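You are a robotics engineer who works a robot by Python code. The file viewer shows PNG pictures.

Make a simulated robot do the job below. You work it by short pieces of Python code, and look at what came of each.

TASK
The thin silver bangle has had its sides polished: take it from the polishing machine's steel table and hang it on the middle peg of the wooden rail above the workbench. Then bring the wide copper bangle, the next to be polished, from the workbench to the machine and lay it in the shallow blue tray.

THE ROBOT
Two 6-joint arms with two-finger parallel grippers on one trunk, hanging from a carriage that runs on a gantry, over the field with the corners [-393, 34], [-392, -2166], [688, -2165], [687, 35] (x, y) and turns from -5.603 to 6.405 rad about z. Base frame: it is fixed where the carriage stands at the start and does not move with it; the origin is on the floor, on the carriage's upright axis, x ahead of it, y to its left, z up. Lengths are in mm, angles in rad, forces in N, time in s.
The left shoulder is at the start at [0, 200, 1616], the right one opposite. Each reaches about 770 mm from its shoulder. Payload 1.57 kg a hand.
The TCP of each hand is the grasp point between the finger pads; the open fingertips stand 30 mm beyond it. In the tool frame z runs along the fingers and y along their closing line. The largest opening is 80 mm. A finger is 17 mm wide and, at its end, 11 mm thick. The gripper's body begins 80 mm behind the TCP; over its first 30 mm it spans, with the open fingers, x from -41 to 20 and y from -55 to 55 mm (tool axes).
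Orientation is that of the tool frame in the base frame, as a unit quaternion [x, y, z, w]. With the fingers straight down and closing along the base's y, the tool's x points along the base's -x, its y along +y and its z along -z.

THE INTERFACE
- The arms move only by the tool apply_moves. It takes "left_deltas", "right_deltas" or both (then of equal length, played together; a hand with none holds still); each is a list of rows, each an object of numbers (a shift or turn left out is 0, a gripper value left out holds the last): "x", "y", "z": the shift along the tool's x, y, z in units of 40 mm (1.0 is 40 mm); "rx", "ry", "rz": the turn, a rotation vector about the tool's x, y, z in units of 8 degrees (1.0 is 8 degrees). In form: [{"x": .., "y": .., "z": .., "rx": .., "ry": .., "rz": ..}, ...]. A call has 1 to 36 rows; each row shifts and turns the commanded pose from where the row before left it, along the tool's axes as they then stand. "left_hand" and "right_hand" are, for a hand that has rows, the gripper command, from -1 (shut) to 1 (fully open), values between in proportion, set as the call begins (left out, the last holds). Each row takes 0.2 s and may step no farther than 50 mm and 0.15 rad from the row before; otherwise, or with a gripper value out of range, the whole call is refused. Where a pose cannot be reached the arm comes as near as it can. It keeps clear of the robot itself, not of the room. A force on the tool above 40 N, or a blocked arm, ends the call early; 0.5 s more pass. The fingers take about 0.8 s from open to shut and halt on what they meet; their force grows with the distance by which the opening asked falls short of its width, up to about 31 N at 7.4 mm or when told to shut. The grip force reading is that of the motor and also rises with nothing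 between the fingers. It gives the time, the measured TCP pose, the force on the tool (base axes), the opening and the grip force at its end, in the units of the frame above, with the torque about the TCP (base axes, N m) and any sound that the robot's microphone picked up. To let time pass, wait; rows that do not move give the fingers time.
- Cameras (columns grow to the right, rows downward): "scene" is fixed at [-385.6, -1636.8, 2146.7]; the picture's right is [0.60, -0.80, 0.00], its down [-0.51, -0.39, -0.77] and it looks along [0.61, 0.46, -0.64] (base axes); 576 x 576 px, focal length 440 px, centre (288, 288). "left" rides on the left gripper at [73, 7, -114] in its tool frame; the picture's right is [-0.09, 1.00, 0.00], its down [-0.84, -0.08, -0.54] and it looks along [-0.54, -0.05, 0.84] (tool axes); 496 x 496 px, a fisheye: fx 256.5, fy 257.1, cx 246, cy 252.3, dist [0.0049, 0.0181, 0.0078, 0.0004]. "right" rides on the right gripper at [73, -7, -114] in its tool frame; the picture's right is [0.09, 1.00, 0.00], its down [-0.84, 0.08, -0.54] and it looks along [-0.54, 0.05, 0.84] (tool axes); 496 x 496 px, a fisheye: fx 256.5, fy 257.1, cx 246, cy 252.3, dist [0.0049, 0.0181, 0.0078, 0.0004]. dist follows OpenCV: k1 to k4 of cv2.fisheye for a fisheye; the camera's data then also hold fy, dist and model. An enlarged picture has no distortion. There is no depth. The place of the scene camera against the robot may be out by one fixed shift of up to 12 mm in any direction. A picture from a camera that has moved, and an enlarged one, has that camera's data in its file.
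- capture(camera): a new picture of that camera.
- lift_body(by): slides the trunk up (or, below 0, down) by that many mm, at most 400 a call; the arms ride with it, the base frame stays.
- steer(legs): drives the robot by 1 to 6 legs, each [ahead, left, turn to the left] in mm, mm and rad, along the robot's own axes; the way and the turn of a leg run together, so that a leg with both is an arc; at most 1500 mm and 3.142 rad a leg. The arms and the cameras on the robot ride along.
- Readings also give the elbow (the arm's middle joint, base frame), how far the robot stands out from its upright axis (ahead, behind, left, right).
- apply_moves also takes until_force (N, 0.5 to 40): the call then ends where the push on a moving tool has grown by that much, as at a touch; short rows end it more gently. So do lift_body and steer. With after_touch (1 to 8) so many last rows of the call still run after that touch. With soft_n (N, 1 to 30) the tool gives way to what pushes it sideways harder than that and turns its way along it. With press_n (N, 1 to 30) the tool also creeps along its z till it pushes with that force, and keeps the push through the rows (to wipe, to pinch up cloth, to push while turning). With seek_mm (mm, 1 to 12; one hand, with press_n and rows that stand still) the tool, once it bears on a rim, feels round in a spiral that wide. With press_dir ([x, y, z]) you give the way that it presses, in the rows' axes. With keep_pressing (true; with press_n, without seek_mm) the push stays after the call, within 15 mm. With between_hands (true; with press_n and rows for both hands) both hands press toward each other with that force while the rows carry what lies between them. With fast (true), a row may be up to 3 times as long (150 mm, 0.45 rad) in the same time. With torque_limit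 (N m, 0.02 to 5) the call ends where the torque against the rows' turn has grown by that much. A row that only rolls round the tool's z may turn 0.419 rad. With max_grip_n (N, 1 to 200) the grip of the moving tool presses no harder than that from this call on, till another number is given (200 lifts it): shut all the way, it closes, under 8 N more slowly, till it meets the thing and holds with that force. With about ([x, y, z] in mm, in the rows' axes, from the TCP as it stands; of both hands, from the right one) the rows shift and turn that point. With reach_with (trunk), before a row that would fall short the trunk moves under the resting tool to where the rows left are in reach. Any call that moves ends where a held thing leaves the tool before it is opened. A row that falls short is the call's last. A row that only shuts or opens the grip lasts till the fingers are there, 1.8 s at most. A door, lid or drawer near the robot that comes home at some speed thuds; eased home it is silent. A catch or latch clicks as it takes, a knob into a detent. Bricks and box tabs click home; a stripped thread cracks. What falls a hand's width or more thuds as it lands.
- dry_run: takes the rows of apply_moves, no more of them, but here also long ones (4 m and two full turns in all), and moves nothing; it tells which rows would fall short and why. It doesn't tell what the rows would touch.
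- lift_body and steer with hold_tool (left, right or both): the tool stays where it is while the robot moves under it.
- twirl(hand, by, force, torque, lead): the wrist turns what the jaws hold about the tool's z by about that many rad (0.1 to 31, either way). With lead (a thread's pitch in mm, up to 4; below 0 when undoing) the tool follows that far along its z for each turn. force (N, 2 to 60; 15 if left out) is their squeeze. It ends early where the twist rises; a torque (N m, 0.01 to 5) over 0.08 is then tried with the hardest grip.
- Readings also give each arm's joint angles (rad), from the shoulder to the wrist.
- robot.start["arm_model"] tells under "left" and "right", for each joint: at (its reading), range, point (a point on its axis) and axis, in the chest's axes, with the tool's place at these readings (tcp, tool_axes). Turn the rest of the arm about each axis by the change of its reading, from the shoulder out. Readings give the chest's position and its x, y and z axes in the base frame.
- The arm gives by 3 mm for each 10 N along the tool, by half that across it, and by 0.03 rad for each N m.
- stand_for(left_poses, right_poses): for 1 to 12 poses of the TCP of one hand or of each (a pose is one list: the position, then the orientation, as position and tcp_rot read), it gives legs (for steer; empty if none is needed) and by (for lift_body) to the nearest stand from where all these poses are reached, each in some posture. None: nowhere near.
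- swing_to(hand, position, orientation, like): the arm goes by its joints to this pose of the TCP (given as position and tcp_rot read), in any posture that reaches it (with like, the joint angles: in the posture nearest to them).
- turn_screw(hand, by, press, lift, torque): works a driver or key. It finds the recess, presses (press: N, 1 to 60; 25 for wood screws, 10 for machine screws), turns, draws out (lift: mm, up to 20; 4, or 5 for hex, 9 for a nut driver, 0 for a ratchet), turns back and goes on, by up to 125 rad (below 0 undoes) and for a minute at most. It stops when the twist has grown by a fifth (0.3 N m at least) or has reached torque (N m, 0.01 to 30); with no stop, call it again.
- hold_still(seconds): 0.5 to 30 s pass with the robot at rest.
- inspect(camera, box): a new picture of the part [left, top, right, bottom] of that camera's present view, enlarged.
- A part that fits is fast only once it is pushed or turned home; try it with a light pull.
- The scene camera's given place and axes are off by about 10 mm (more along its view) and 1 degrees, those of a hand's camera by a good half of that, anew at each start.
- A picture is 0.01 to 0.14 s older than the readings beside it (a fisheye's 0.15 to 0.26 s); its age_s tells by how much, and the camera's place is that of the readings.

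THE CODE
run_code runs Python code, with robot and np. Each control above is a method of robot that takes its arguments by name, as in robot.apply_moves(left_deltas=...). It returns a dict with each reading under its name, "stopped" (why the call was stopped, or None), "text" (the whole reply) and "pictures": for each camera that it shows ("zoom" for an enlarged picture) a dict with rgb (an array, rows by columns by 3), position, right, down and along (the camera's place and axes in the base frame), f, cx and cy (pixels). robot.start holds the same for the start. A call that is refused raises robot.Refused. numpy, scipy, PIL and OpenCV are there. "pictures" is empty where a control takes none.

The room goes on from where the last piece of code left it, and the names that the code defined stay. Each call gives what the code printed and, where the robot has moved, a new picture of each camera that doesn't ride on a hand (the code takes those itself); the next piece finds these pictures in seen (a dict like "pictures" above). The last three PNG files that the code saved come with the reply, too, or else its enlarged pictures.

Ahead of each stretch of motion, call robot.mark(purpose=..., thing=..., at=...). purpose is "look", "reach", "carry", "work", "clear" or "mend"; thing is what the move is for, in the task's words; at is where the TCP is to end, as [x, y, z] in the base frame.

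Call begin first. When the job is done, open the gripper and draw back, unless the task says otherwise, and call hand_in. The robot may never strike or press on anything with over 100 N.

Request:
begin()

```text
The code runs in /workdir/runs/start0.
time_s: 0.0
left_position: [347.9, 302.5, 990.6]
left_tcp_rot: [0.0, 1.0, 0.0, 0.0]
left_wrist_force: [0.1, -0.3, -0.6]
left_moment: [0.01, -0.03, 0.03]
left_opening: 80.0
left_finger_force: 0.0
left_joint angles: [0.29, 0.572, 0.0, 0.374, 0.0, -0.946, -0.29]
left_elbow: [185.7, 255.0, 1378.3]
right_position: [331.7, -54.6, 990.7]
right_tcp_rot: [0.0, 1.0, 0.0, 0.0]
right_wrist_force: [-0.5, -0.1, -0.3]
right_moment: [0.01, 0.0, -0.02]
right_opening: 79.9
right_finger_force: 0.1
right_joint angles: [-0.414, 0.559, 0.0, 0.401, 0.0, -0.96, 0.414]
right_elbow: [175.2, -125.3, 1376.9]
trunk travel left (down, up): [-616.0, 20.0]
robot x, y, heading: [-0.9, 2.3, 0.0]
stands out: [395.0, 94.0, 358.0, 283.0]
chest position: [0.6, 0.9, 1616.0]
chest axes: [[1.0, 0.0, 0.0], [0.0, 1.0, 0.0], [0.0, 0.0, 1.0]]
at 0 s; pictures: scene
```

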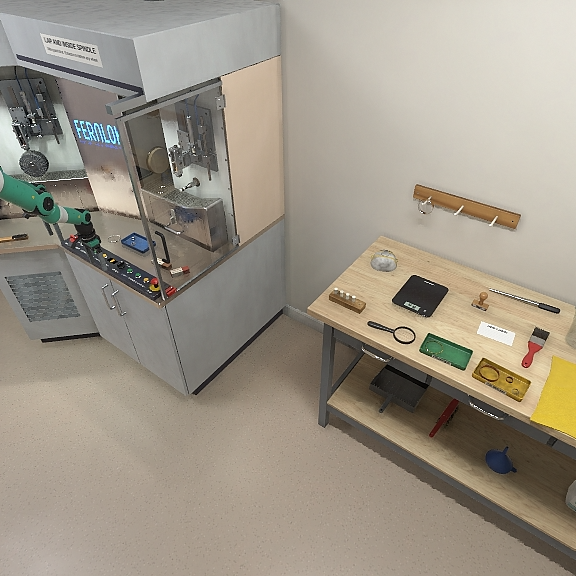

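```python
from PIL import Image
import json
def save(p,name,scale=1):
    im=Image.fromarray(np.asarray(p['rgb']).astype(np.uint8))
    if scale!=1: im=im.resize((int(im.width*scale),int(im.height*scale)),Image.LANCZOS)
    im.save(name)
print(robot.start.keys())
print(robot.start['arm_model'])
S=robot.start['pictures']['scene']
print({k:v for k,v in S.items() if k!='rgb'})
l=robot.capture(camera='left'); r=robot.capture(camera='right')
print(l.keys())
L0=l['pictures']['left'];R0=r['pictures']['right']
print({k:v for k,v in L0.items() if k!='rgb'})
save(L0,'l.png',2);save(R0,'r.png',2);save(S,'s.png',2)
```

```text
dict_keys(['stopped', 'text', 'time_s', 'left_position', 'left_tcp_rot', 'left_wrist_force', 'left_moment', 'left_opening', 'left_finger_force', 'left_joint angles', 'left_elbow', 'right_position', 'right_tcp_rot', 'right_wrist_force', 'right_moment', 'right_opening', 'right_finger_force', 'right_joint angles', 'right_elbow', 'trunk travel left (down, up)', 'robot x, y, heading', 'stands out', 'chest position', 'chest axes', 'pictures', 'arm_model'])
{'left': {'at': [0.2899, 0.57247, 0.0, 0.37402, 0.0, -0.94614, -0.29007], 'range': [[-1.8675, 1.8675], [-1.15192, 2.16421], [0.0, 0.0], [0.03491, 2.56563], [-2.86234, 2.86234], [-0.95993, 2.00713], [-3.00197, 3.00197]], 'point': [[0.0, 199.6, 95.2], [0.0, 199.6, 0.0], [47.2, 213.6, -76.4], [184.1, 254.5, -236.5], [223.9, 266.4, -307.6], [348.2, 303.4, -401.1], [348.2, 303.5, -471.1]], 'axis': [[0.0, 0.0, 1.0], [0.2859, -0.9583, 0.0], [0.0, 0.0, 0.0], [0.2859, -0.9583, 0.0], [-0.7774, -0.2319, 0.5846], [0.2858, -0.9583, -0.0001], [-0.0001, -0.0001, 1.0]], 'slides': [False, False, False, False, False, False, False], 'tcp': [348.2, 303.5, -626.1], 'tool_axes': [[-1.0, 0.0002, -0.0001], [0.0002, 1.0, 0.0001], [0.0001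, 0.0001, -1.0]]}, 'right': {'at': [-0.41382, 0.55903, 0.0, 0.40108, 0.0, -0.95993, 0.41382], 'range': [[-1.8675, 1.8675], [-1.15192, 2.16421], [0.0, 0.0], [0.03491, 2.56563], [-2.86234, 2.86234], [-0.95993, 2.00713], [-3.00197, 3.00197]], 'point': [[0.0, -199.6, 95.2], [0.0, -199.6, 0.0], [44.1, -180.2, -77.0], [173.0, -123.6, -239.1], [211.9, -106.5, -309.6], [331.8, -53.8, -401.3], [331.8, -53.8, -471.3]], 'axis': [[0.0, 0.0, -1.0], [0.4021, -0.9156, 0.0], [0.0, 0.0, 0.0], [0.4021, -0.9156, 0.0], [0.7501, 0.3294, -0.5735], [0.4021, -0.9156, 0.0], [0.0001, 0.0, -1.0]], 'slides': [False, False, False, False, False, False, False], 'tcp': [331.8, -53.8, -626.3], 'tool_axes': [[-1.0, 0.0, -0.0001], [0.0, 1.0, 0.0], [0.0001, 0.0, -1.0]]}}
{'position': array([ -385.6, -1636.8,  2146.7]), 'right': array([ 0.6021, -0.7984,  0.    ]), 'down': array([-0.5127, -0.3867, -0.7666]), 'along': array([ 0.612 ,  0.4616, -0.6422]), 'f': 440.0, 'cx': 288.0, 'cy': 288.0, 'age_s': 0.096}
dict_keys(['stopped', 'text', 'taken', 'pictures'])
{'position': array([ 274. ,  310.9, 1103.9]), 'right': array([ 0.0922,  0.9957, -0.0016]), 'down': array([ 0.8366, -0.0767,  0.5424]), 'along': array([ 0.5399, -0.0514, -0.8401]), 'f': 256.5, 'cx': 246.0, 'cy': 252.3, 'fy': 257.1, 'dist': array([0.0049, 0.0181, 0.0078, 0.0004]), 'model': 'fisheye', 'age_s': 0.236}
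at 0 s; pictures: l.png, r.png, s.png
```

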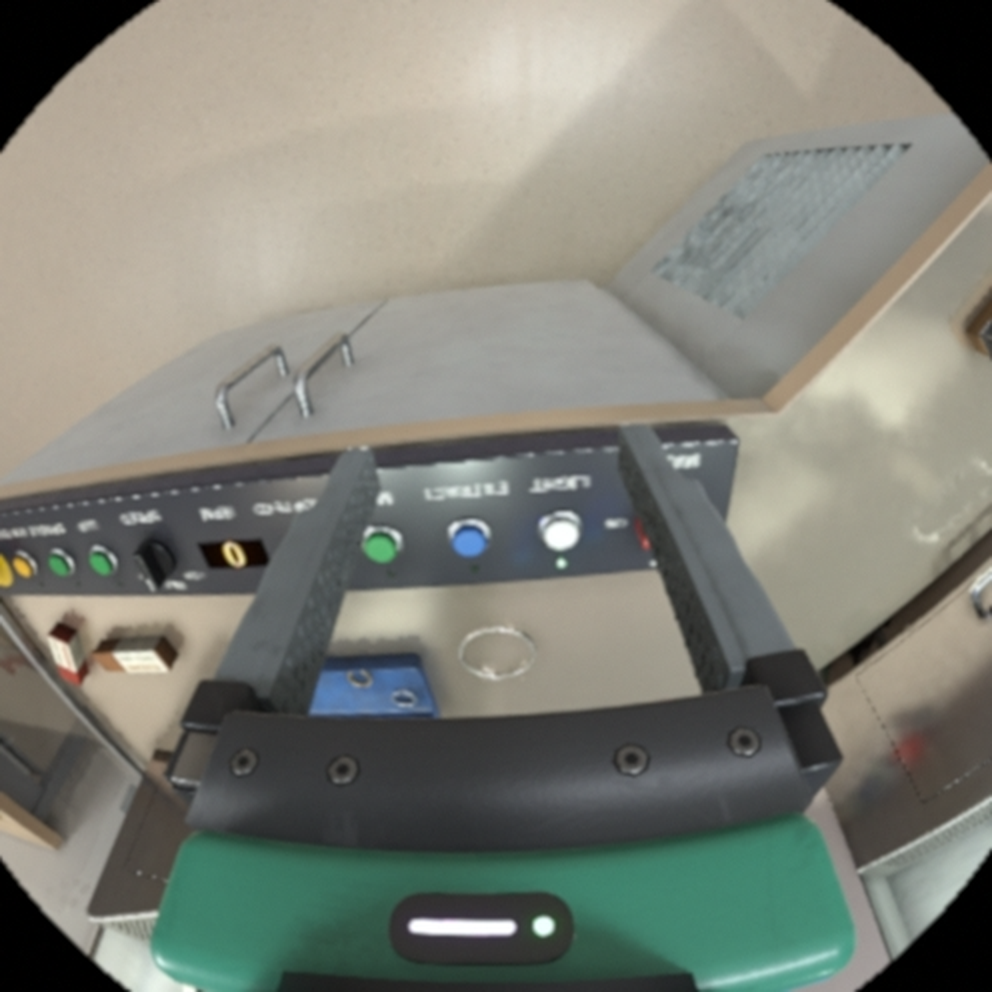

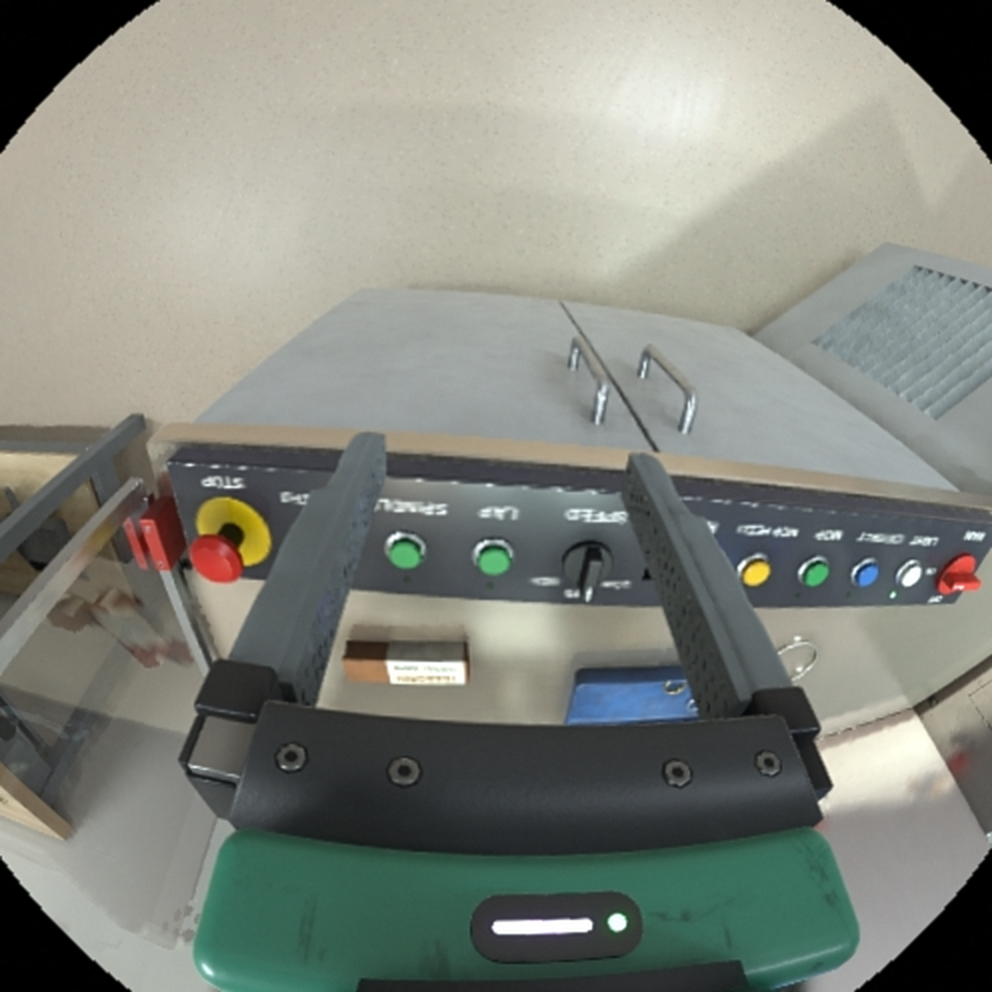

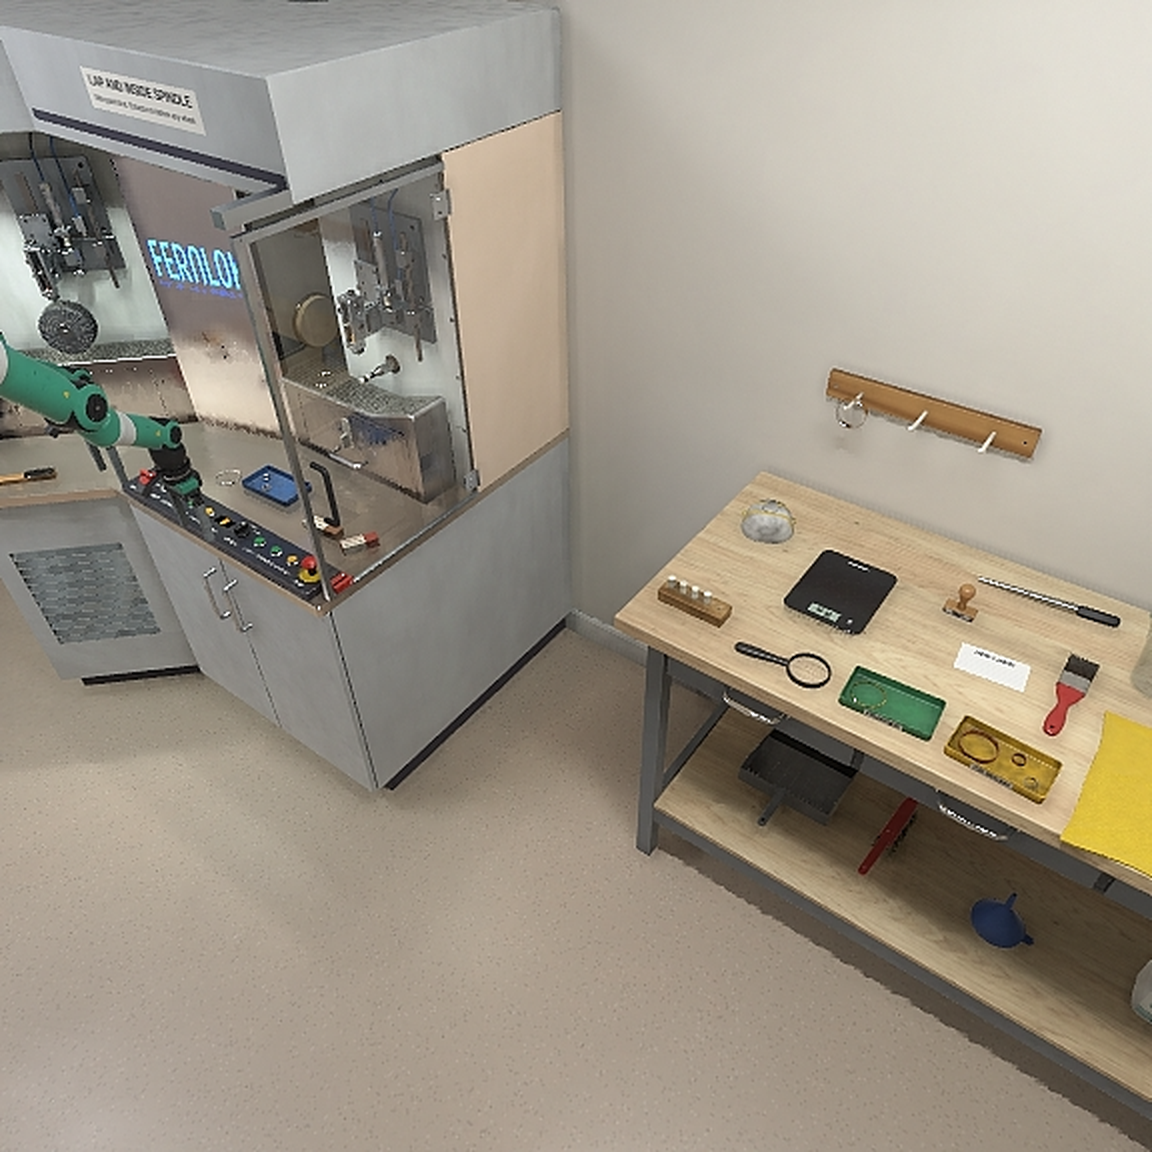

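```python
def zoom(cam,box,name,scale=1):
    z=robot.inspect(camera=cam,box=box)['pictures']['zoom']
    save(z,name,scale); return z
Z1=zoom('scene',[70,190,190,310],'z1.png',1.6)
Z2=zoom('scene',[405,155,525,275],'z2.png',1.6)
Z3=zoom('scene',[415,310,535,430],'z3.png',1.6)
print({k:v for k,v in Z1.items() if k!='rgb'},Z1['rgb'].shape)
```

```text
{'position': array([ -385.6, -1636.8,  2146.7]), 'right': array([ 0.6021, -0.7984,  0.    ]), 'down': array([-0.5127, -0.3867, -0.7666]), 'along': array([ 0.612 ,  0.4616, -0.6422]), 'f': 2112.0, 'cx': 1046.4, 'cy': 470.4, 'age_s': 0.096} (576, 576, 3)
at 0 s; pictures: z1.png, z2.png, z3.png
```

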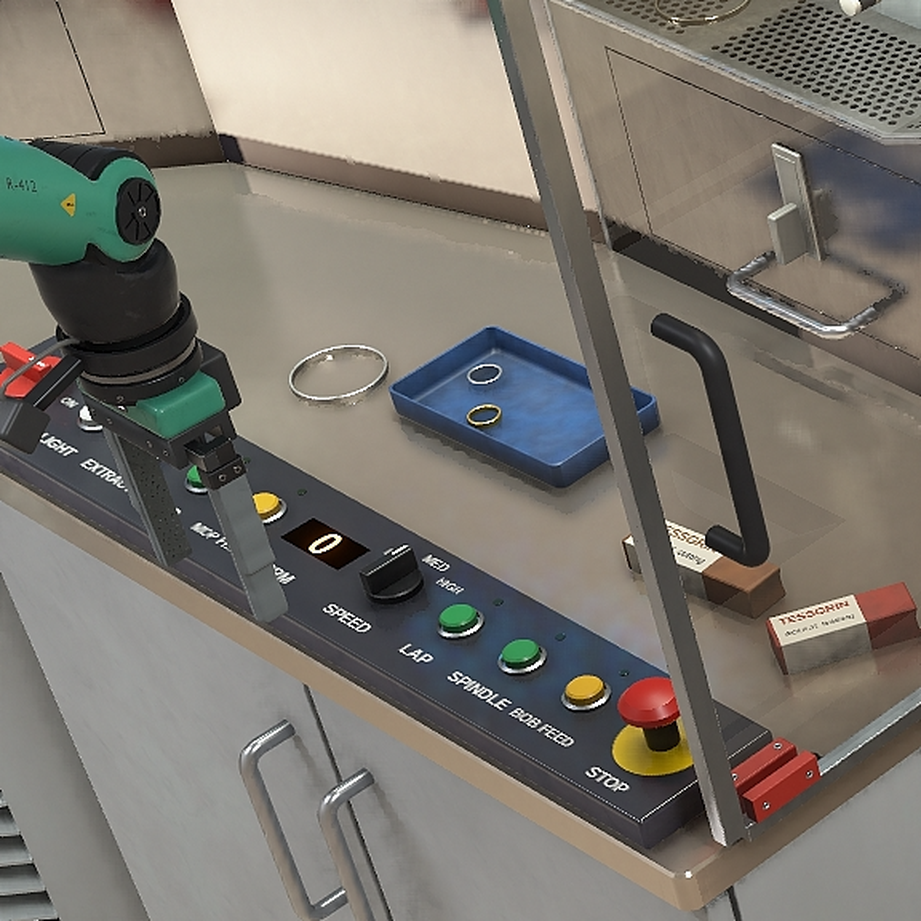

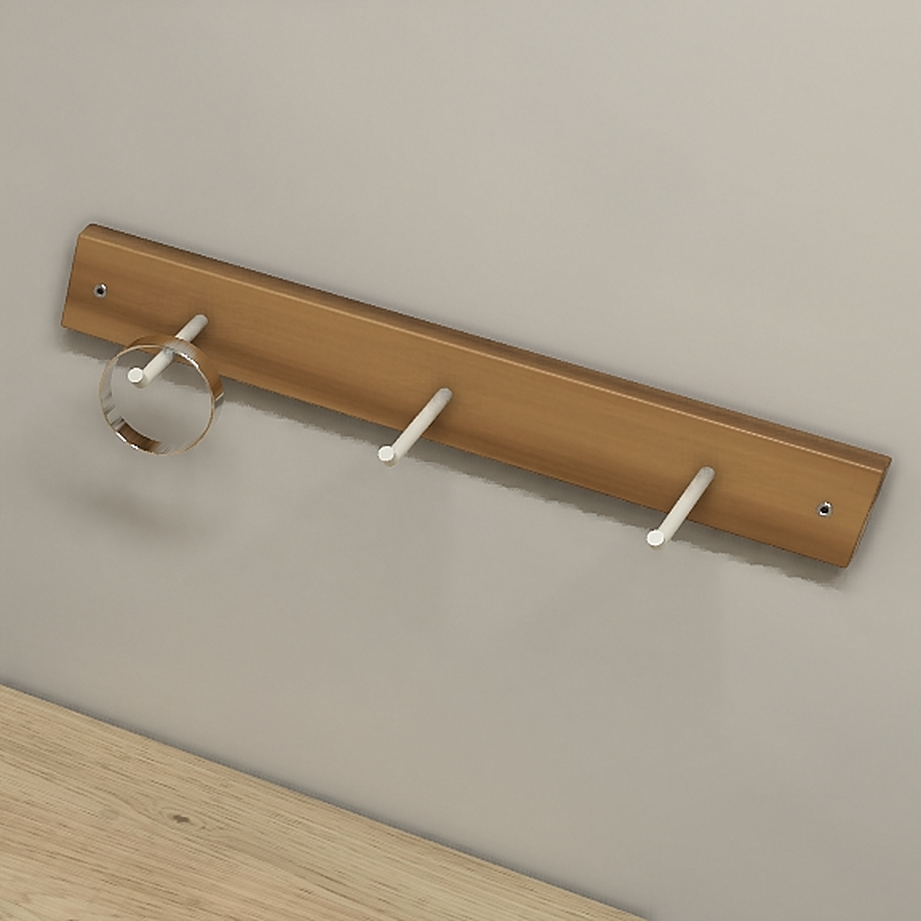

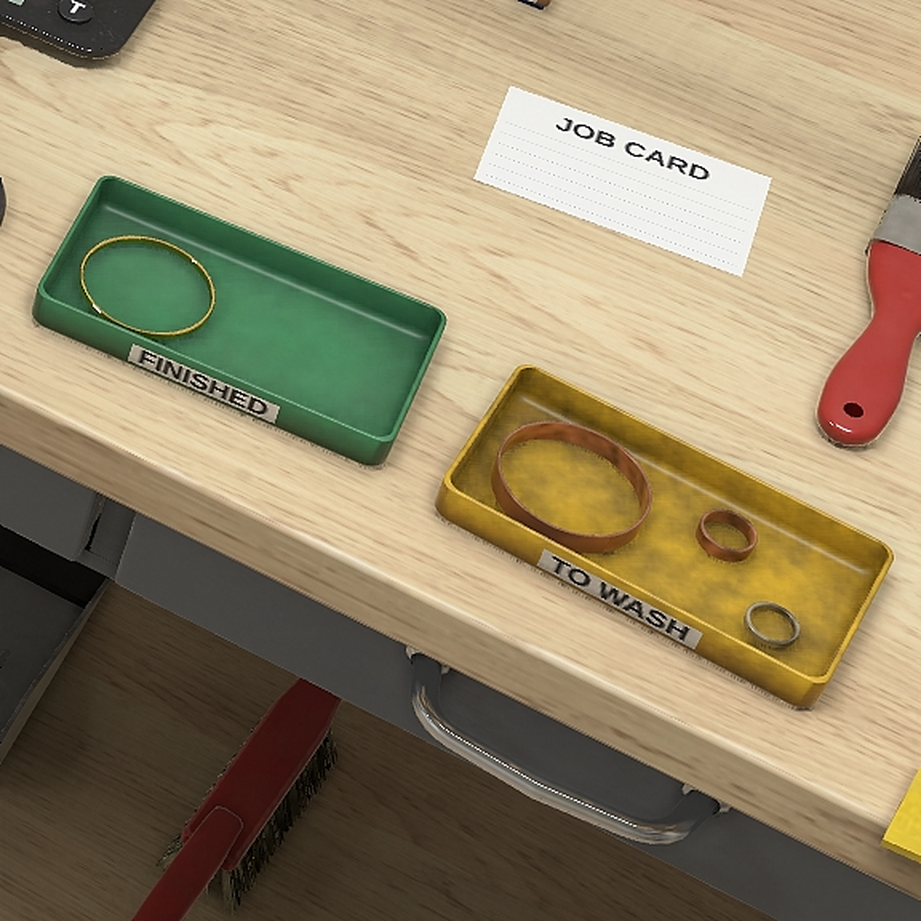

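```python
Z4=zoom('scene',[120,140,240,260],'z4.png',1.6)
Z5=zoom('left',[205,285,295,375],'z5.png',1.6)
Z6=zoom('right',[330,280,430,380],'z6.png',1.6)
for Z in (Z5,Z6,R0): print({k:v for k,v in Z.items() if k!='rgb'},Z['rgb'].shape)
```

```text
{'position': array([ 274. ,  310.9, 1103.9]), 'right': array([ 0.0922,  0.9957, -0.0016]), 'down': array([ 0.8366, -0.0767,  0.5424]), 'along': array([ 0.5399, -0.0514, -0.8401]), 'f': 1258.4, 'cx': 225.9, 'cy': -161.4, 'age_s': 0.236} (496, 496, 3)
{'position': array([ 258.5,  -59.4, 1104.8]), 'right': array([-9.150e-02,  9.959e-01,  1.000e-04]), 'down': array([0.8374, 0.0768, 0.5412]), 'along': array([ 0.5389,  0.0496, -0.8409]), 'f': 812.3, 'cx': -276.9, 'cy': -65.3, 'age_s': 0.201} (496, 496, 3)
{'position': array([ 258.5,  -59.4, 1104.8]), 'right': array([-9.150e-02,  9.959e-01,  1.000e-04]), 'down': array([0.8374, 0.0768, 0.5412]), 'along': array([ 0.5389,  0.0496, -0.8409]), 'f': 256.5, 'cx': 246.0, 'cy': 252.3, 'fy': 257.1, 'dist': array([0.0049, 0.0181, 0.0078, 0.0004]), 'model': 'fisheye', 'age_s': 0.201} (496, 496, 3)
at 0 s; pictures: z4.png, z5.png, z6.png
```

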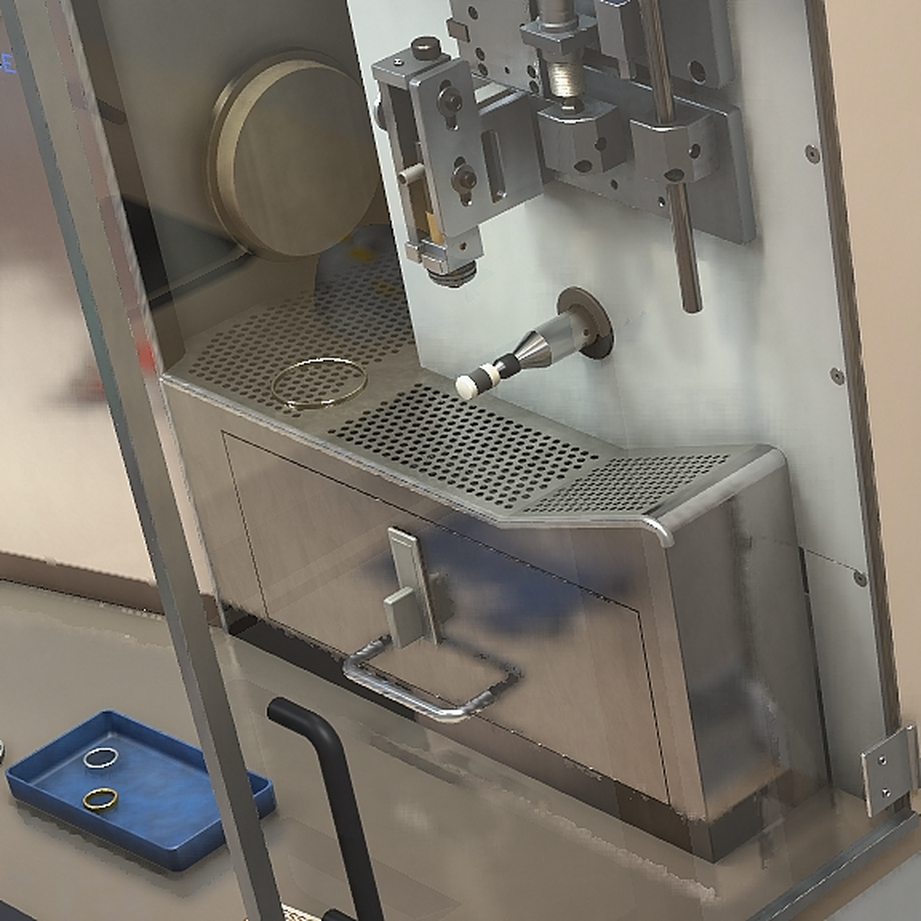

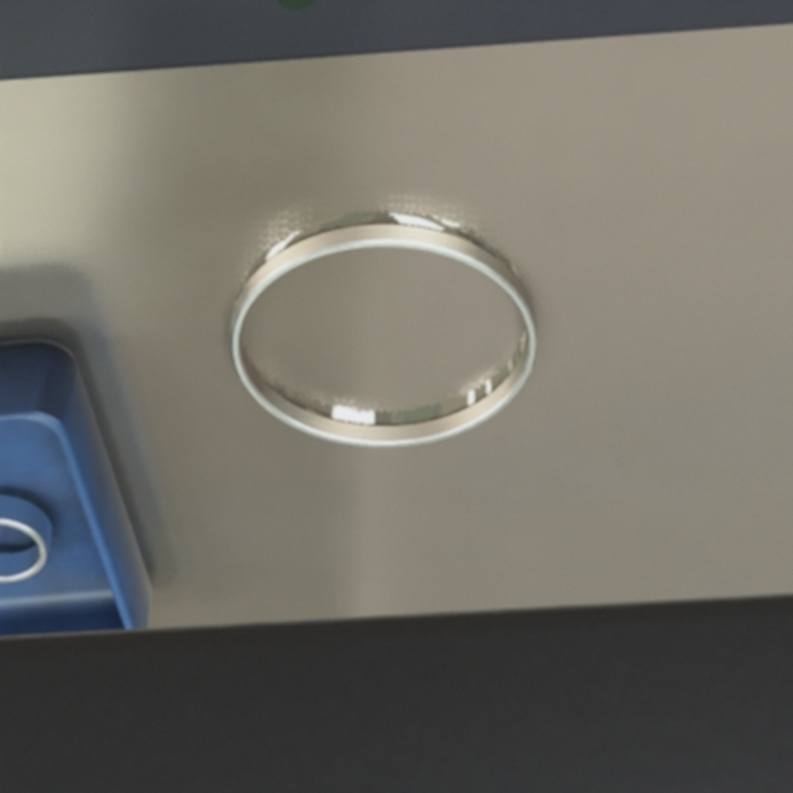

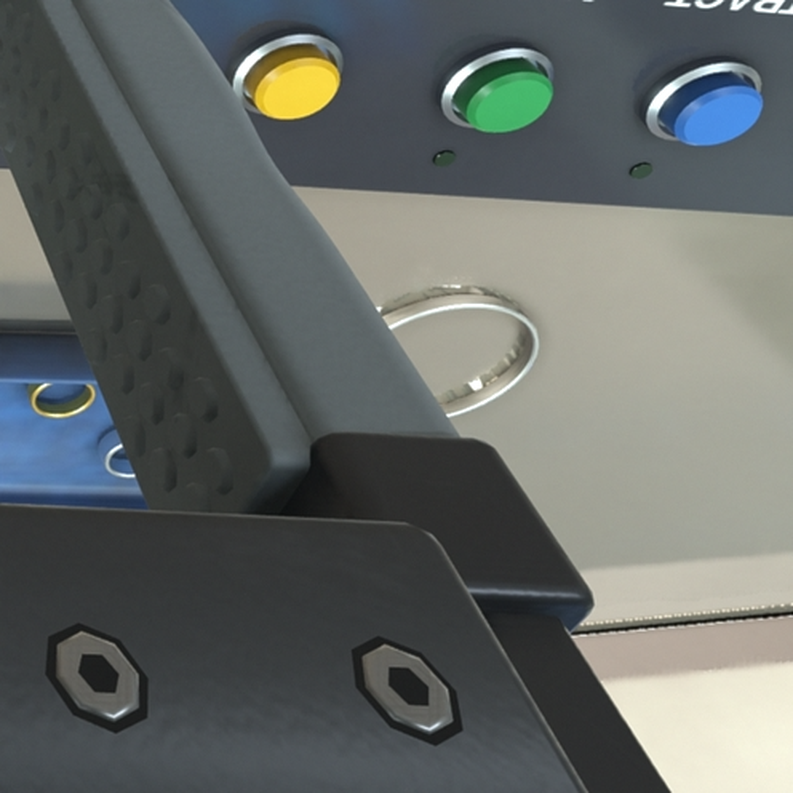

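```python
import cv2
from scipy.spatial.transform import Rotation as Rot
from scipy.optimize import least_squares
np.set_printoptions(precision=2,suppress=True,linewidth=160)
def ray(P,u,v,s=1):
    if s!=1:
        s=int(P['rgb'].shape[1]*s)/P['rgb'].shape[1]
    u=u/s;v=v/s
    if P.get('model')=='fisheye':
        K=np.array([[P['f'],0,P['cx']],[0,P['fy'],P['cy']],[0,0,1]])
        x,y=cv2.fisheye.undistortPoints(np.array([[[u,v]]],float),K,np.array(P['dist'],float))[0,0]
    else:
        x=(u-P['cx'])/P['f'];y=(v-P['cy'])/P['f']
    d=x*np.array(P['right'])+y*np.array(P['down'])+np.array(P['along'])
    return np.array(P['position'],float),d/np.linalg.norm(d)
def tri(*rays):
    A=np.zeros((3,3));b=np.zeros(3)
    for o,d in rays:
        M=np.eye(3)-np.outer(d,d);A+=M;b+=M@o
    p=np.linalg.solve(A,b)
    return p,[round(float(np.linalg.norm(np.cross(p-o,d))),1) for o,d in rays]
def onz(r,z):
    o,d=r;return o+d*(z-o[2])/d[2]
def onx(r,x):
    o,d=r;return o+d*(x-o[0])/d[0]
def proj(P,p,s=1):
    q=np.array(p,float)-np.array(P['position'])
    c=np.stack([q@np.array(P['right']),q@np.array(P['down']),q@np.array(P['along'])],-1)
    if P.get('model')=='fisheye':
        r=np.hypot(c[...,0],c[...,1]);th=np.arctan2(r,c[...,2]);k=P['dist']
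        td=th*(1+k[0]*th**2+k[1]*th**4+k[2]*th**6+k[3]*th**8)
        return np.stack([P['f']*td*c[...,0]/r+P['cx'],P['fy']*td*c[...,1]/r+P['cy']],-1)*s
    return np.stack([P['f']*c[...,0]/c[...,2]+P['cx'],P['f']*c[...,1]/c[...,2]+P['cy']],-1)*s
print('bangle',tri(ray(Z1,338,370,1.6),ray(Z5,384,342,1.6)))
print('bangle LR',tri(ray(Z6,452,361,1.6),ray(Z5,384,342,1.6)))
print('gold ring',tri(ray(Z6,62,397,1.6),ray(L0,360,679,2)), tri(ray(Z6,62,397,1.6),ray(L0,360,679,2),ray(Z1,484,413,1.6)))
print('silver ring',tri(ray(Z6,131,459,1.6),ray(Z5,3,551,1.6)), tri(ray(Z6,131,459,1.6),ray(Z5,3,551,1.6),ray(Z1,484,373,1.6)))
print('green btn',tri(ray(Z6,510,101,1.6),ray(L0,379,547,2)))
print('blue btn',tri(ray(Z6,718,115,1.6),ray(L0,468,542,2)))
print('LAP',tri(ray(R0,493,560,2),ray(L0,100,562,2)),tri(ray(R0,493,560,2),ray(L0,100,562,2),ray(Z1,458,616,1.6)))
print('SPINDLE',tri(ray(R0,404,555,2),ray(L0,59,565,2)),tri(ray(R0,404,555,2),ray(Z1,520,652,1.6)))
print('right tips proj',proj(Z1,[331.7,-54.6+45,960.7],1.6),proj(Z1,[331.7,-54.6-45,960.7],1.6))
```

```text
bangle (array([617.22, 287.08, 830.98]), [16.6, 16.6])
bangle LR (array([608.78, 284.18, 814.68]), [1.5, 1.5])
gold ring (array([637.62, 154.15, 816.01]), [0.8, 0.8]) (array([641.6 , 157.41, 826.87]), [12.6, 10.4, 22.8])
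silver ring (array([671.45, 190.82, 815.46]), [0.9, 0.9]) (array([673.15, 194.28, 827.6 ]), [13.0, 10.2, 22.9])
green btn (array([469.62, 217.63, 840.64]), [0.2, 0.2])
blue btn (array([469.98, 276.81, 840.49]), [0.3, 0.3])
LAP (array([472.  , -39.05, 838.67]), [0.4, 0.4]) (array([474.71, -34.63, 850.17]), [10.1, 9.8, 18.8])
SPINDLE (array([474.02, -98.58, 838.14]), [0.5, 0.5]) (array([475.78, -95.98, 857.66]), [13.2, 13.2])
right tips proj [172.68 600.61] [267.14 658.87]
at 0 s; pictures: none, as the robot has not moved
```

```python
Z7=zoom('scene',[0,0,300,300],'z7.png',2)
Z8=zoom('scene',[30,180,330,480],'z8.png',2)
Z9=zoom('scene',[286,170,576,460],'z9.png',2)
```

```text
at 0 s; pictures: z7.png, z8.png, z9.png
```

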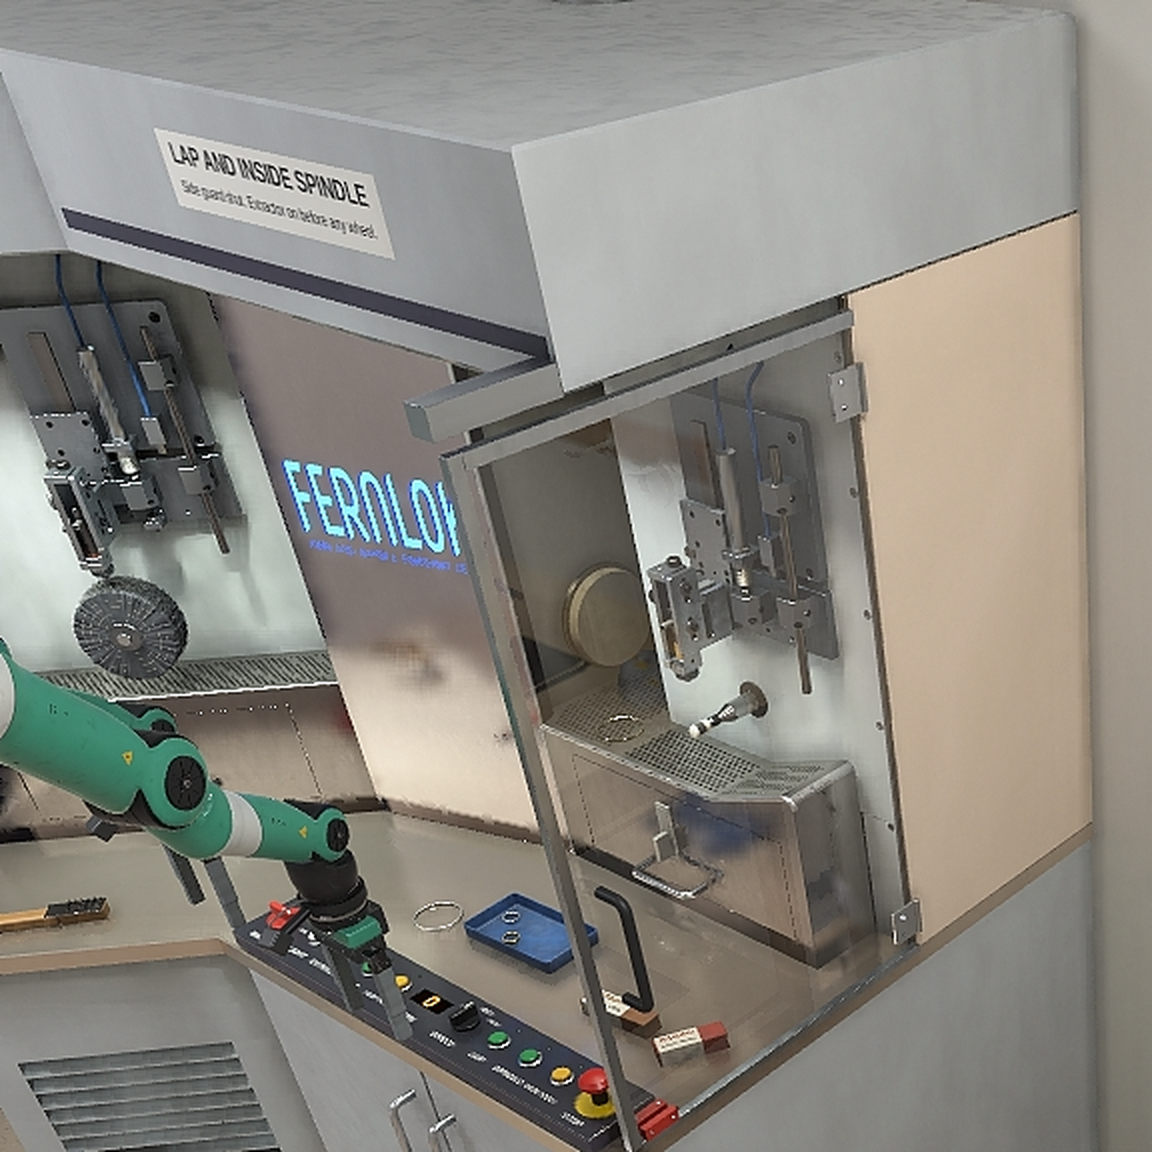

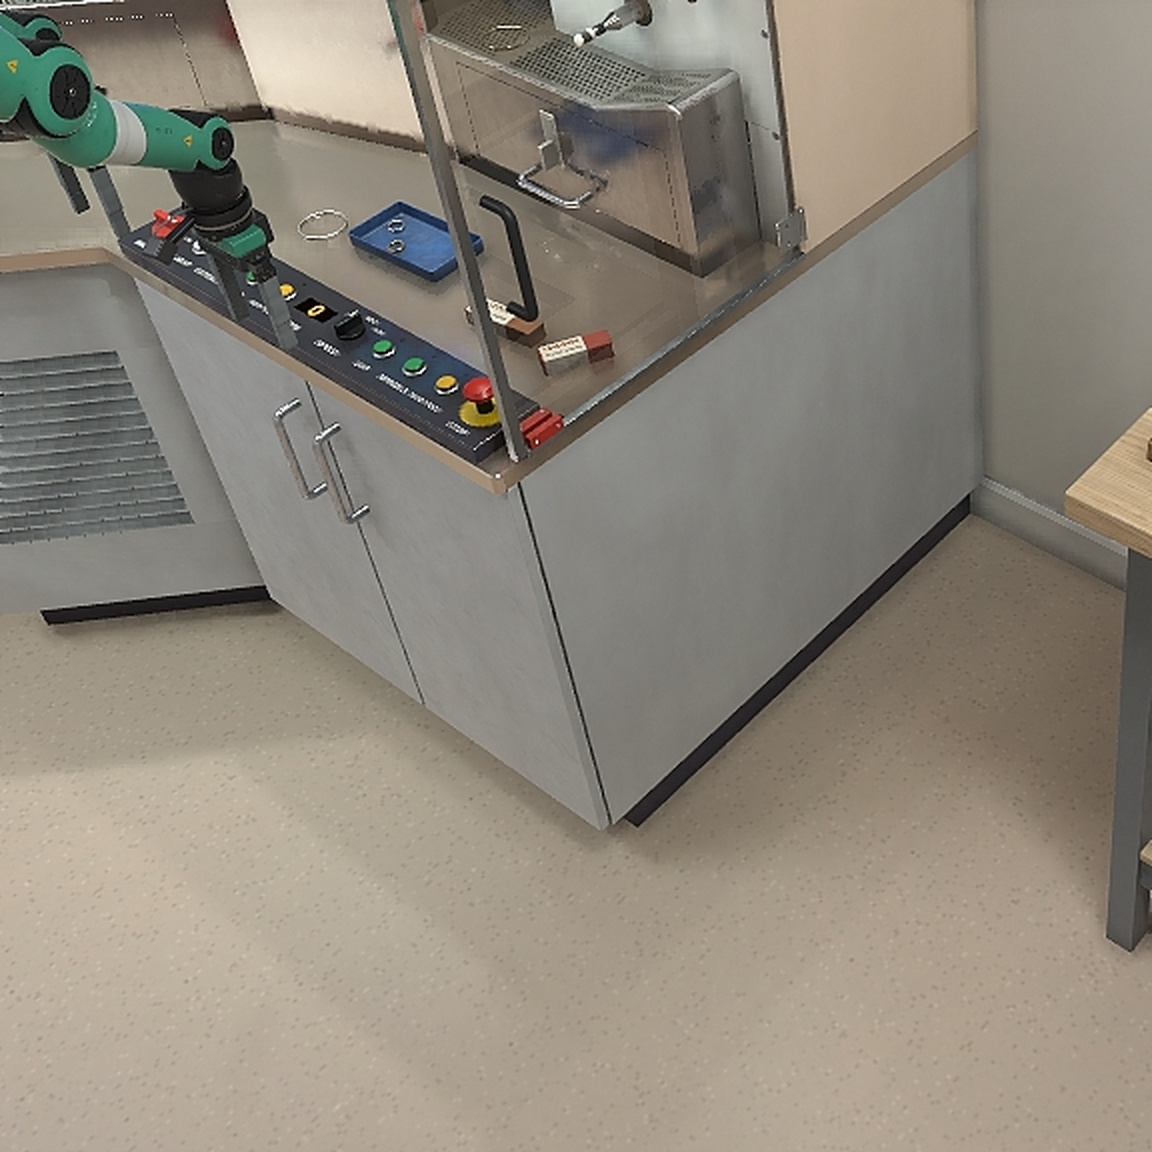

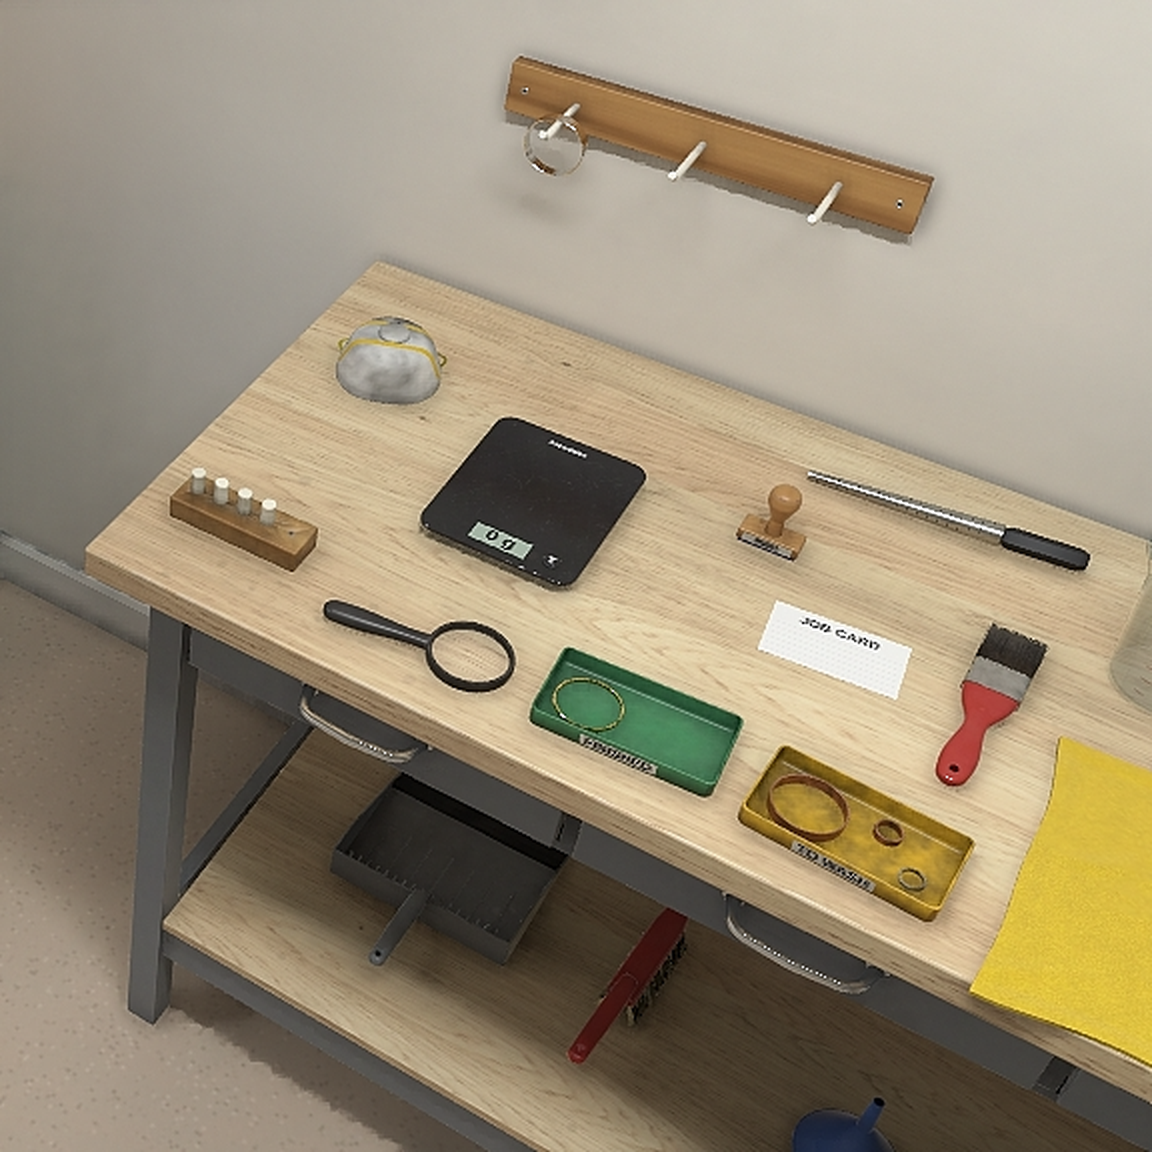

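```python
def corr(P,x):
    Q=dict(P);R=Rot.from_rotvec(x[:3]).as_matrix()
    for k in('right','down','along'):Q[k]=R@np.array(P[k])
    Q['position']=np.array(P['position'])+x[3:6];return Q
pts=[(Z1,338,370,1.6,[608.8,284.2,814.7]),(Z1,484,413,1.6,[637.6,154.2,816]),(Z1,484,373,1.6,[671.5,190.8,815.5]),
(Z1,458,616,1.6,[472,-39,838.7]),(Z1,520,652,1.6,[474,-98.6,838.1]),(Z1,174,560,1.6,[331.7,-9.6,960.7]),(Z1,269,615,1.6,[331.7,-99.6,960.7]),
(Z8,83,211,2,[347.9,347.5,960.6]),(Z8,122,236,2,[347.9,257.5,960.6])]
lines=[(Z7,(0,47),(512,151),1),(Z7,(512,151),(1072,12),0),(Z7,(512,151),(563,392),2),(Z7,(1073,14),(1092,825),2),(Z7,(563,392),(1078,212),0),
(Z8,(499,476),(977,131),0),(Z8,(105,248),(497,476),1),(Z8,(520,487),(610,823),2),(Z8,(637,825),(971,511),0),
(Z9,(86,548),(379,261),0),(Z9,(379,261),(1150,540),1),(Z9,(86,548),(972,985),1),(Z9,(519,57),(934,177),1)]
def res(x):
    r=[]
    for P,u,v,s,p in pts:
        o,d=ray(corr(P,x),u,v,s); r+=list(np.cross(np.array(p)-o,d)/4)
    for P,a,b,ax in lines:
        Q=corr(P,x);n=np.cross(ray(Q,*a,2)[1],ray(Q,*b,2)[1]);n/=np.linalg.norm(n);r.append(n[ax]/0.003)
    r+=list(x[3:]/9)+list(x[:3]/0.015)
    return np.array(r)
sol=least_squares(res,np.zeros(6),x_scale=[.01]*3+[10]*3,loss='soft_l1');XS=sol.x
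print(np.degrees(XS[:3]),XS[3:]);print(res(XS))
C=lambda P:corr(P,XS)
print('machine corner',onz(ray(C(Z8),499,476,2),810),'back',onz(ray(C(Z8),977,131,2),810),'inner corner',onz(ray(C(Z8),105,248,2),810),onz(ray(C(Z8),0,257,2),810))
print('plinth',onz(ray(C(Z8),637,825,2),0),onz(ray(C(Z8),971,511,2),0),'skirt',onz(ray(C(Z8),1120,588,2),0))
print('door foot',onz(ray(C(Z8),520,460,2),815))
leg=onz(ray(C(Z9),153,1023,2),0);print('leg',leg)
def ony(r,y):
    o,d=r;return o+d*(y-o[1])/d[1]
for n,uv in dict(hoodlow=(563,392),hoodtop=(512,151),bar=(432,440),bartop=(424,405),doortop=(455,455)).items(): print(n,ony(ray(C(Z7),*uv,2),-300))
for z in (850,880,900,920): print(z,onz(ray(C(Z9),86,548,2),z),onz(ray(C(Z9),379,261,2),z),onz(ray(C(Z3),574,480,1.6),z+15))
```

```text
[-0.02  1.26 -0.49] [-1.71 -1.13 -2.79]
[-0.06 -0.96 -1.43  0.32 -0.48 -0.41  0.72 -0.15  0.37  0.12 -0.13 -0.07  0.15  0.18  0.3  -0.21  0.29  0.27  0.03  0.19  0.27 -0.47  0.09 -0.14 -0.51  0.42
  0.36  1.75  2.1   1.63 -0.67 -0.78  0.41 -2.61  0.24 -0.18 -0.77 -0.76  0.95 -1.27 -0.19 -0.13 -0.31 -0.03  1.46 -0.57]
machine corner [ 416.16 -310.16  810.  ] back [1344.01 -308.54  810.  ] inner corner [407.48 487.18 810.  ] [311.09 585.91 810.  ]
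plinth [ 504.19 -275.31    0.  ] [1344.92 -275.84    0.  ] skirt [1343.45 -599.65    0.  ]
door foot [ 446.06 -313.96  815.  ]
leg [ 766.22 -996.3     0.  ]
hoodlow [ 583.29 -300.   1636.06]
hoodtop [ 584.46 -300.   1829.41]
bar [ 441.08 -300.   1634.71]
bartop [ 442.44 -300.   1663.44]
doortop [ 459.02 -300.   1616.64]
850 [ 744.78 -882.79  850.  ] [1413.36 -884.57  850.  ] [  837.16 -1615.48   865.  ]
880 [ 718.53 -900.3   880.  ] [1371.61 -902.04  880.  ] [  808.44 -1616.01   895.  ]
900 [ 701.03 -911.97  900.  ] [1343.77 -913.68  900.  ] [  789.29 -1616.36   915.  ]
920 [ 683.53 -923.64  920.  ] [1315.94 -925.33  920.  ] [  770.14 -1616.71   935.  ]
at 0 s; pictures: none, as the robot has not moved
```

```python
ST=robot.start
def pose(h): return np.array(ST[h+'_position'],float),Rot.from_quat(ST[h+'_tcp_rot'])
DOWN=Rot.from_quat([0,1,0,0])
def ori(pitch=0,yaw=0): # pitch: fingers lean ahead, yaw about base z (deg)
    return Rot.from_euler('z',yaw,degrees=True)*Rot.from_euler('y',-pitch,degrees=True)*DOWN
def rows_from(ps,Rs):
    out=[]
    for i in range(1,len(ps)):
        d=Rs[i-1].inv().apply(ps[i]-ps[i-1])/40; w=np.degrees((Rs[i-1].inv()*Rs[i]).as_rotvec())/8
        out.append(dict(zip(('x','y','z','rx','ry','rz'),map(float,list(d)+list(w)))))
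    return out
def prof(n):
    if n<3: return np.linspace(0,1,n+1)
    v=np.minimum(1,np.minimum(np.arange(n)+1,n-np.arange(n))/2.2); return np.r_[0,np.cumsum(v)/v.sum()]
def line(h,p,R=None,n=None,step=35,ang=0.12,via=None):
    p0,R0=pose(h);p=np.array(p,float);R=R0 if R is None else R
    w=(R0.inv()*R).as_rotvec()
    Ln=np.linalg.norm(p-p0) if via is None else np.linalg.norm(np.array(via)-p0)+np.linalg.norm(p-np.array(via))
    if n is None: n=int(np.ceil(max(Ln/step,np.linalg.norm(w)/ang)+1.2))
    ts=prof(n)
    ps=[p0+(p-p0)*t if via is None else (1-t)**2*p0+2*t*(1-t)*np.array(via)+t*t*p for t in ts]
    return rows_from(ps,[R0*Rot.from_rotvec(w*t) for t in ts])
def upd(r,show=True):
    global ST; ST=r
    if show:
        for k in ('stopped','time_s','left_position','left_tcp_rot','left_wrist_force','left_opening','left_finger_force','left_joint angles','right_position','robot x, y, heading','chest position','stands out'): print(k,r.get(k))
        ex=[k for k in r if k not in robot.start]
        if ex: print({k:r[k] for k in ex})
    return r
print('tray',[onz(ray(C(Z1),u,v,1.6),828) for u,v in ((490,324),(386,386),(560,467),(662,398))])
print('peg base',onx(ray(C(Z2),445,395,1.6),1335),'tip',onx(ray(C(Z2),387,454,1.6),1265))
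p0,R0_=pose('left')
for d in ([15,0,0],[-15,0,0],[0,0,-30],[0,0,-60],[0,0,-150],[0,0,60]):
    print(d,robot.dry_run(left_deltas=line('left',p0+d))['text'])
print(robot.dry_run(right_deltas=line('right',[320,-130,1140],ori(40,12)))['text'])
print(robot.stand_for(left_poses=[[609,284,841,0,1,0,0],[609,284,880,0,1,0,0]])['text'])
```

```text
tray [array([704.11, 224.47, 828.  ]), array([613.27, 221.37, 828.  ]), array([621.37,  48.76, 828.  ]), array([714.17,  55.25, 828.  ])]
peg base [ 1335.   -1256.54  1186.56] tip [ 1265.   -1251.44  1182.56]
[15, 0, 0] left hand would fall short: row 1, 2 (row 1: the arm is stretched; short by 5.0 mm and 0.0 rad; no clear posture reaches the last pose from here; with reach_with the robot looks for a place from which the rows are in reach)
[-15, 0, 0] left hand would fall short: row 1, 2 (row 1: joint 5 at its end (1 is at the shoulder); short by 5.0 mm and 0.0 rad; no clear posture reaches the last pose from here; it does with the tool turned by [0.0, -0.262, 0.0] rad about the base axes; with reach_with the robot looks for a place from which the rows are in reach)
[0, 0, -30] left hand would fall short: row 1, 2, 3 (row 1: the arm is stretched; short by 5.0 mm and 0.0 rad; no clear posture reaches the last pose from here; with reach_with the robot looks for a place from which the rows are in reach)
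[0, 0, -60] left hand would fall short: row 1, 2, 3 (row 1: the arm is stretched; short by 13.0 mm and 0.0 rad; no clear posture reaches the last pose from here; with reach_with the robot looks for a place from which the rows are in reach)
[0, 0, -150] left hand would fall short: row 1, 2, 3, 4, 5, 6 (row 1: the arm is stretched; short by 12.0 mm and 0.0 rad; the last pose is in reach with the trunk moved by -150.0 mm; with reach_with the robot looks for a place from which the rows are in reach)
[0, 0, 60] left hand would fall short: row 1, 2, 3 (row 1: joint 5 at its end (1 is at the shoulder); short by 14.0 mm and 0.0 rad; no clear posture reaches the last pose from here; it does with the tool turned by [0.0, -0.524, 0.0] rad about the base axes; with reach_with the robot looks for a place from which the rows are in reach)
right hand would fall short: row 1, 2, 3, 4, 5, 6, 7, 8 (row 1: joint 5 at its end (1 is at the shoulder); short by 11.0 mm and 0.052 rad; no clear posture reaches the last pose from here; it does with the tool turned by [-0.192, -0.035, -0.175] rad about the base axes; with reach_with the robot looks for a place from which the rows are in reach)
legs: None
by: None
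at 0 s; pictures: scene
```

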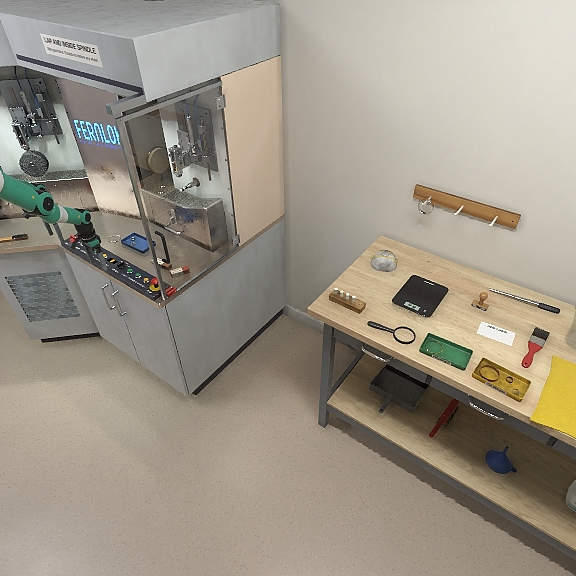

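```python
AM=robot.start['arm_model']
def fk(h,q,allp=False):
    m=AM[h];R=np.eye(3);t=np.zeros(3);P=[]
    for i in range(7):
        a=np.array(m['axis'][i],float);p=np.array(m['point'][i],float);P.append(R@p+t)
        if np.linalg.norm(a)<.5: continue
        Ri=Rot.from_rotvec(a/np.linalg.norm(a)*(q[i]-m['at'][i])).as_matrix()
        t=R@(p-Ri@p)+t;R=R@Ri
    out=(R@np.array(m['tcp'])+t,Rot.from_matrix(R@np.array(m['tool_axes']).T))
    return out+(np.array(P),) if allp else out
IDX=[0,1,3,4,5,6]
def ik(h,p,R,q0=None):
    rg=np.array(AM[h]['range'])[IDX];q0=np.array(AM[h]['at'] if q0 is None else q0,float)
    def f(x):
        q=np.zeros(7);q[IDX]=x;a,b=fk(h,q);return np.r_[a-p,300*(R.inv()*b).as_rotvec()]
    s=least_squares(f,np.clip(q0[IDX],rg[:,0]+1e-4,rg[:,1]-1e-4),bounds=(rg[:,0],rg[:,1]))
    q=np.zeros(7);q[IDX]=s.x;return q,float(np.linalg.norm(s.fun))
for r in (100,150,200,250,300,348):
    ok=[z for z in range(-780,-590,4) if ik('left',np.array([r,200,z]),DOWN,[0,.2,0,.6,0,-.8,0])[1]<0.3]
    print(r,min(ok),max(ok))
for pit in (10,20,30):
  for r in (300,400):
    ok=[z for z in range(-780,-450,8) if ik('left',np.array([r,200,z]),ori(pit),[0,.2,0,.8,0,-.8,0])[1]<0.3]
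    print(pit,r,min(ok),max(ok))
for q in ([0,0,0,1.57,0,-.7,0],[0,-.3,0,1.9,0,-.7,0],[0,-.3,0,1.7,0,-.8,0],[-.2,0,0,1.6,0,-.85,0.2]):
    a,b,P=fk('right',q,True);print(q,a,b.apply([0,0,1]),P[3],P[5])
```

```text
100 -756 -684
150 -744 -692
200 -728 -692
250 -704 -684
300 -676 -668
348 -640 -640
10 300 -692 -652
10 400 -620 -612
20 300 -700 -612
20 400 -644 -596
30 300 -700 -556
30 400 -652 -548
[0, 0, 0, 1.57, 0, -0.7, 0] [ 440.42 -199.53 -481.64] [ 0.76 -0.   -0.64] [  33.38 -199.58 -302.92] [ 268.48 -199.53 -336.52]
[0, -0.3, 0, 1.9, 0, -0.7, 0] [ 354.59 -199.53 -465.68] [ 0.78 -0.   -0.62] [ -57.63 -199.58 -299.25] [ 178.37 -199.52 -325.79]
[0, -0.3, 0, 1.7, 0, -0.8, 0] [ 295.4  -199.53 -557.87] [ 0.56 -0.   -0.83] [ -57.63 -199.58 -299.25] [ 168.39 -199.52 -372.14]
[-0.2, 0, 0, 1.6, 0, -0.85, 0.2] [ 414.28 -115.55 -494.11] [ 0.67  0.14 -0.73] [  32.71 -192.95 -302.92] [ 263.99 -146.01 -329.45]
at 0 s; pictures: none, as the robot has not moved
```

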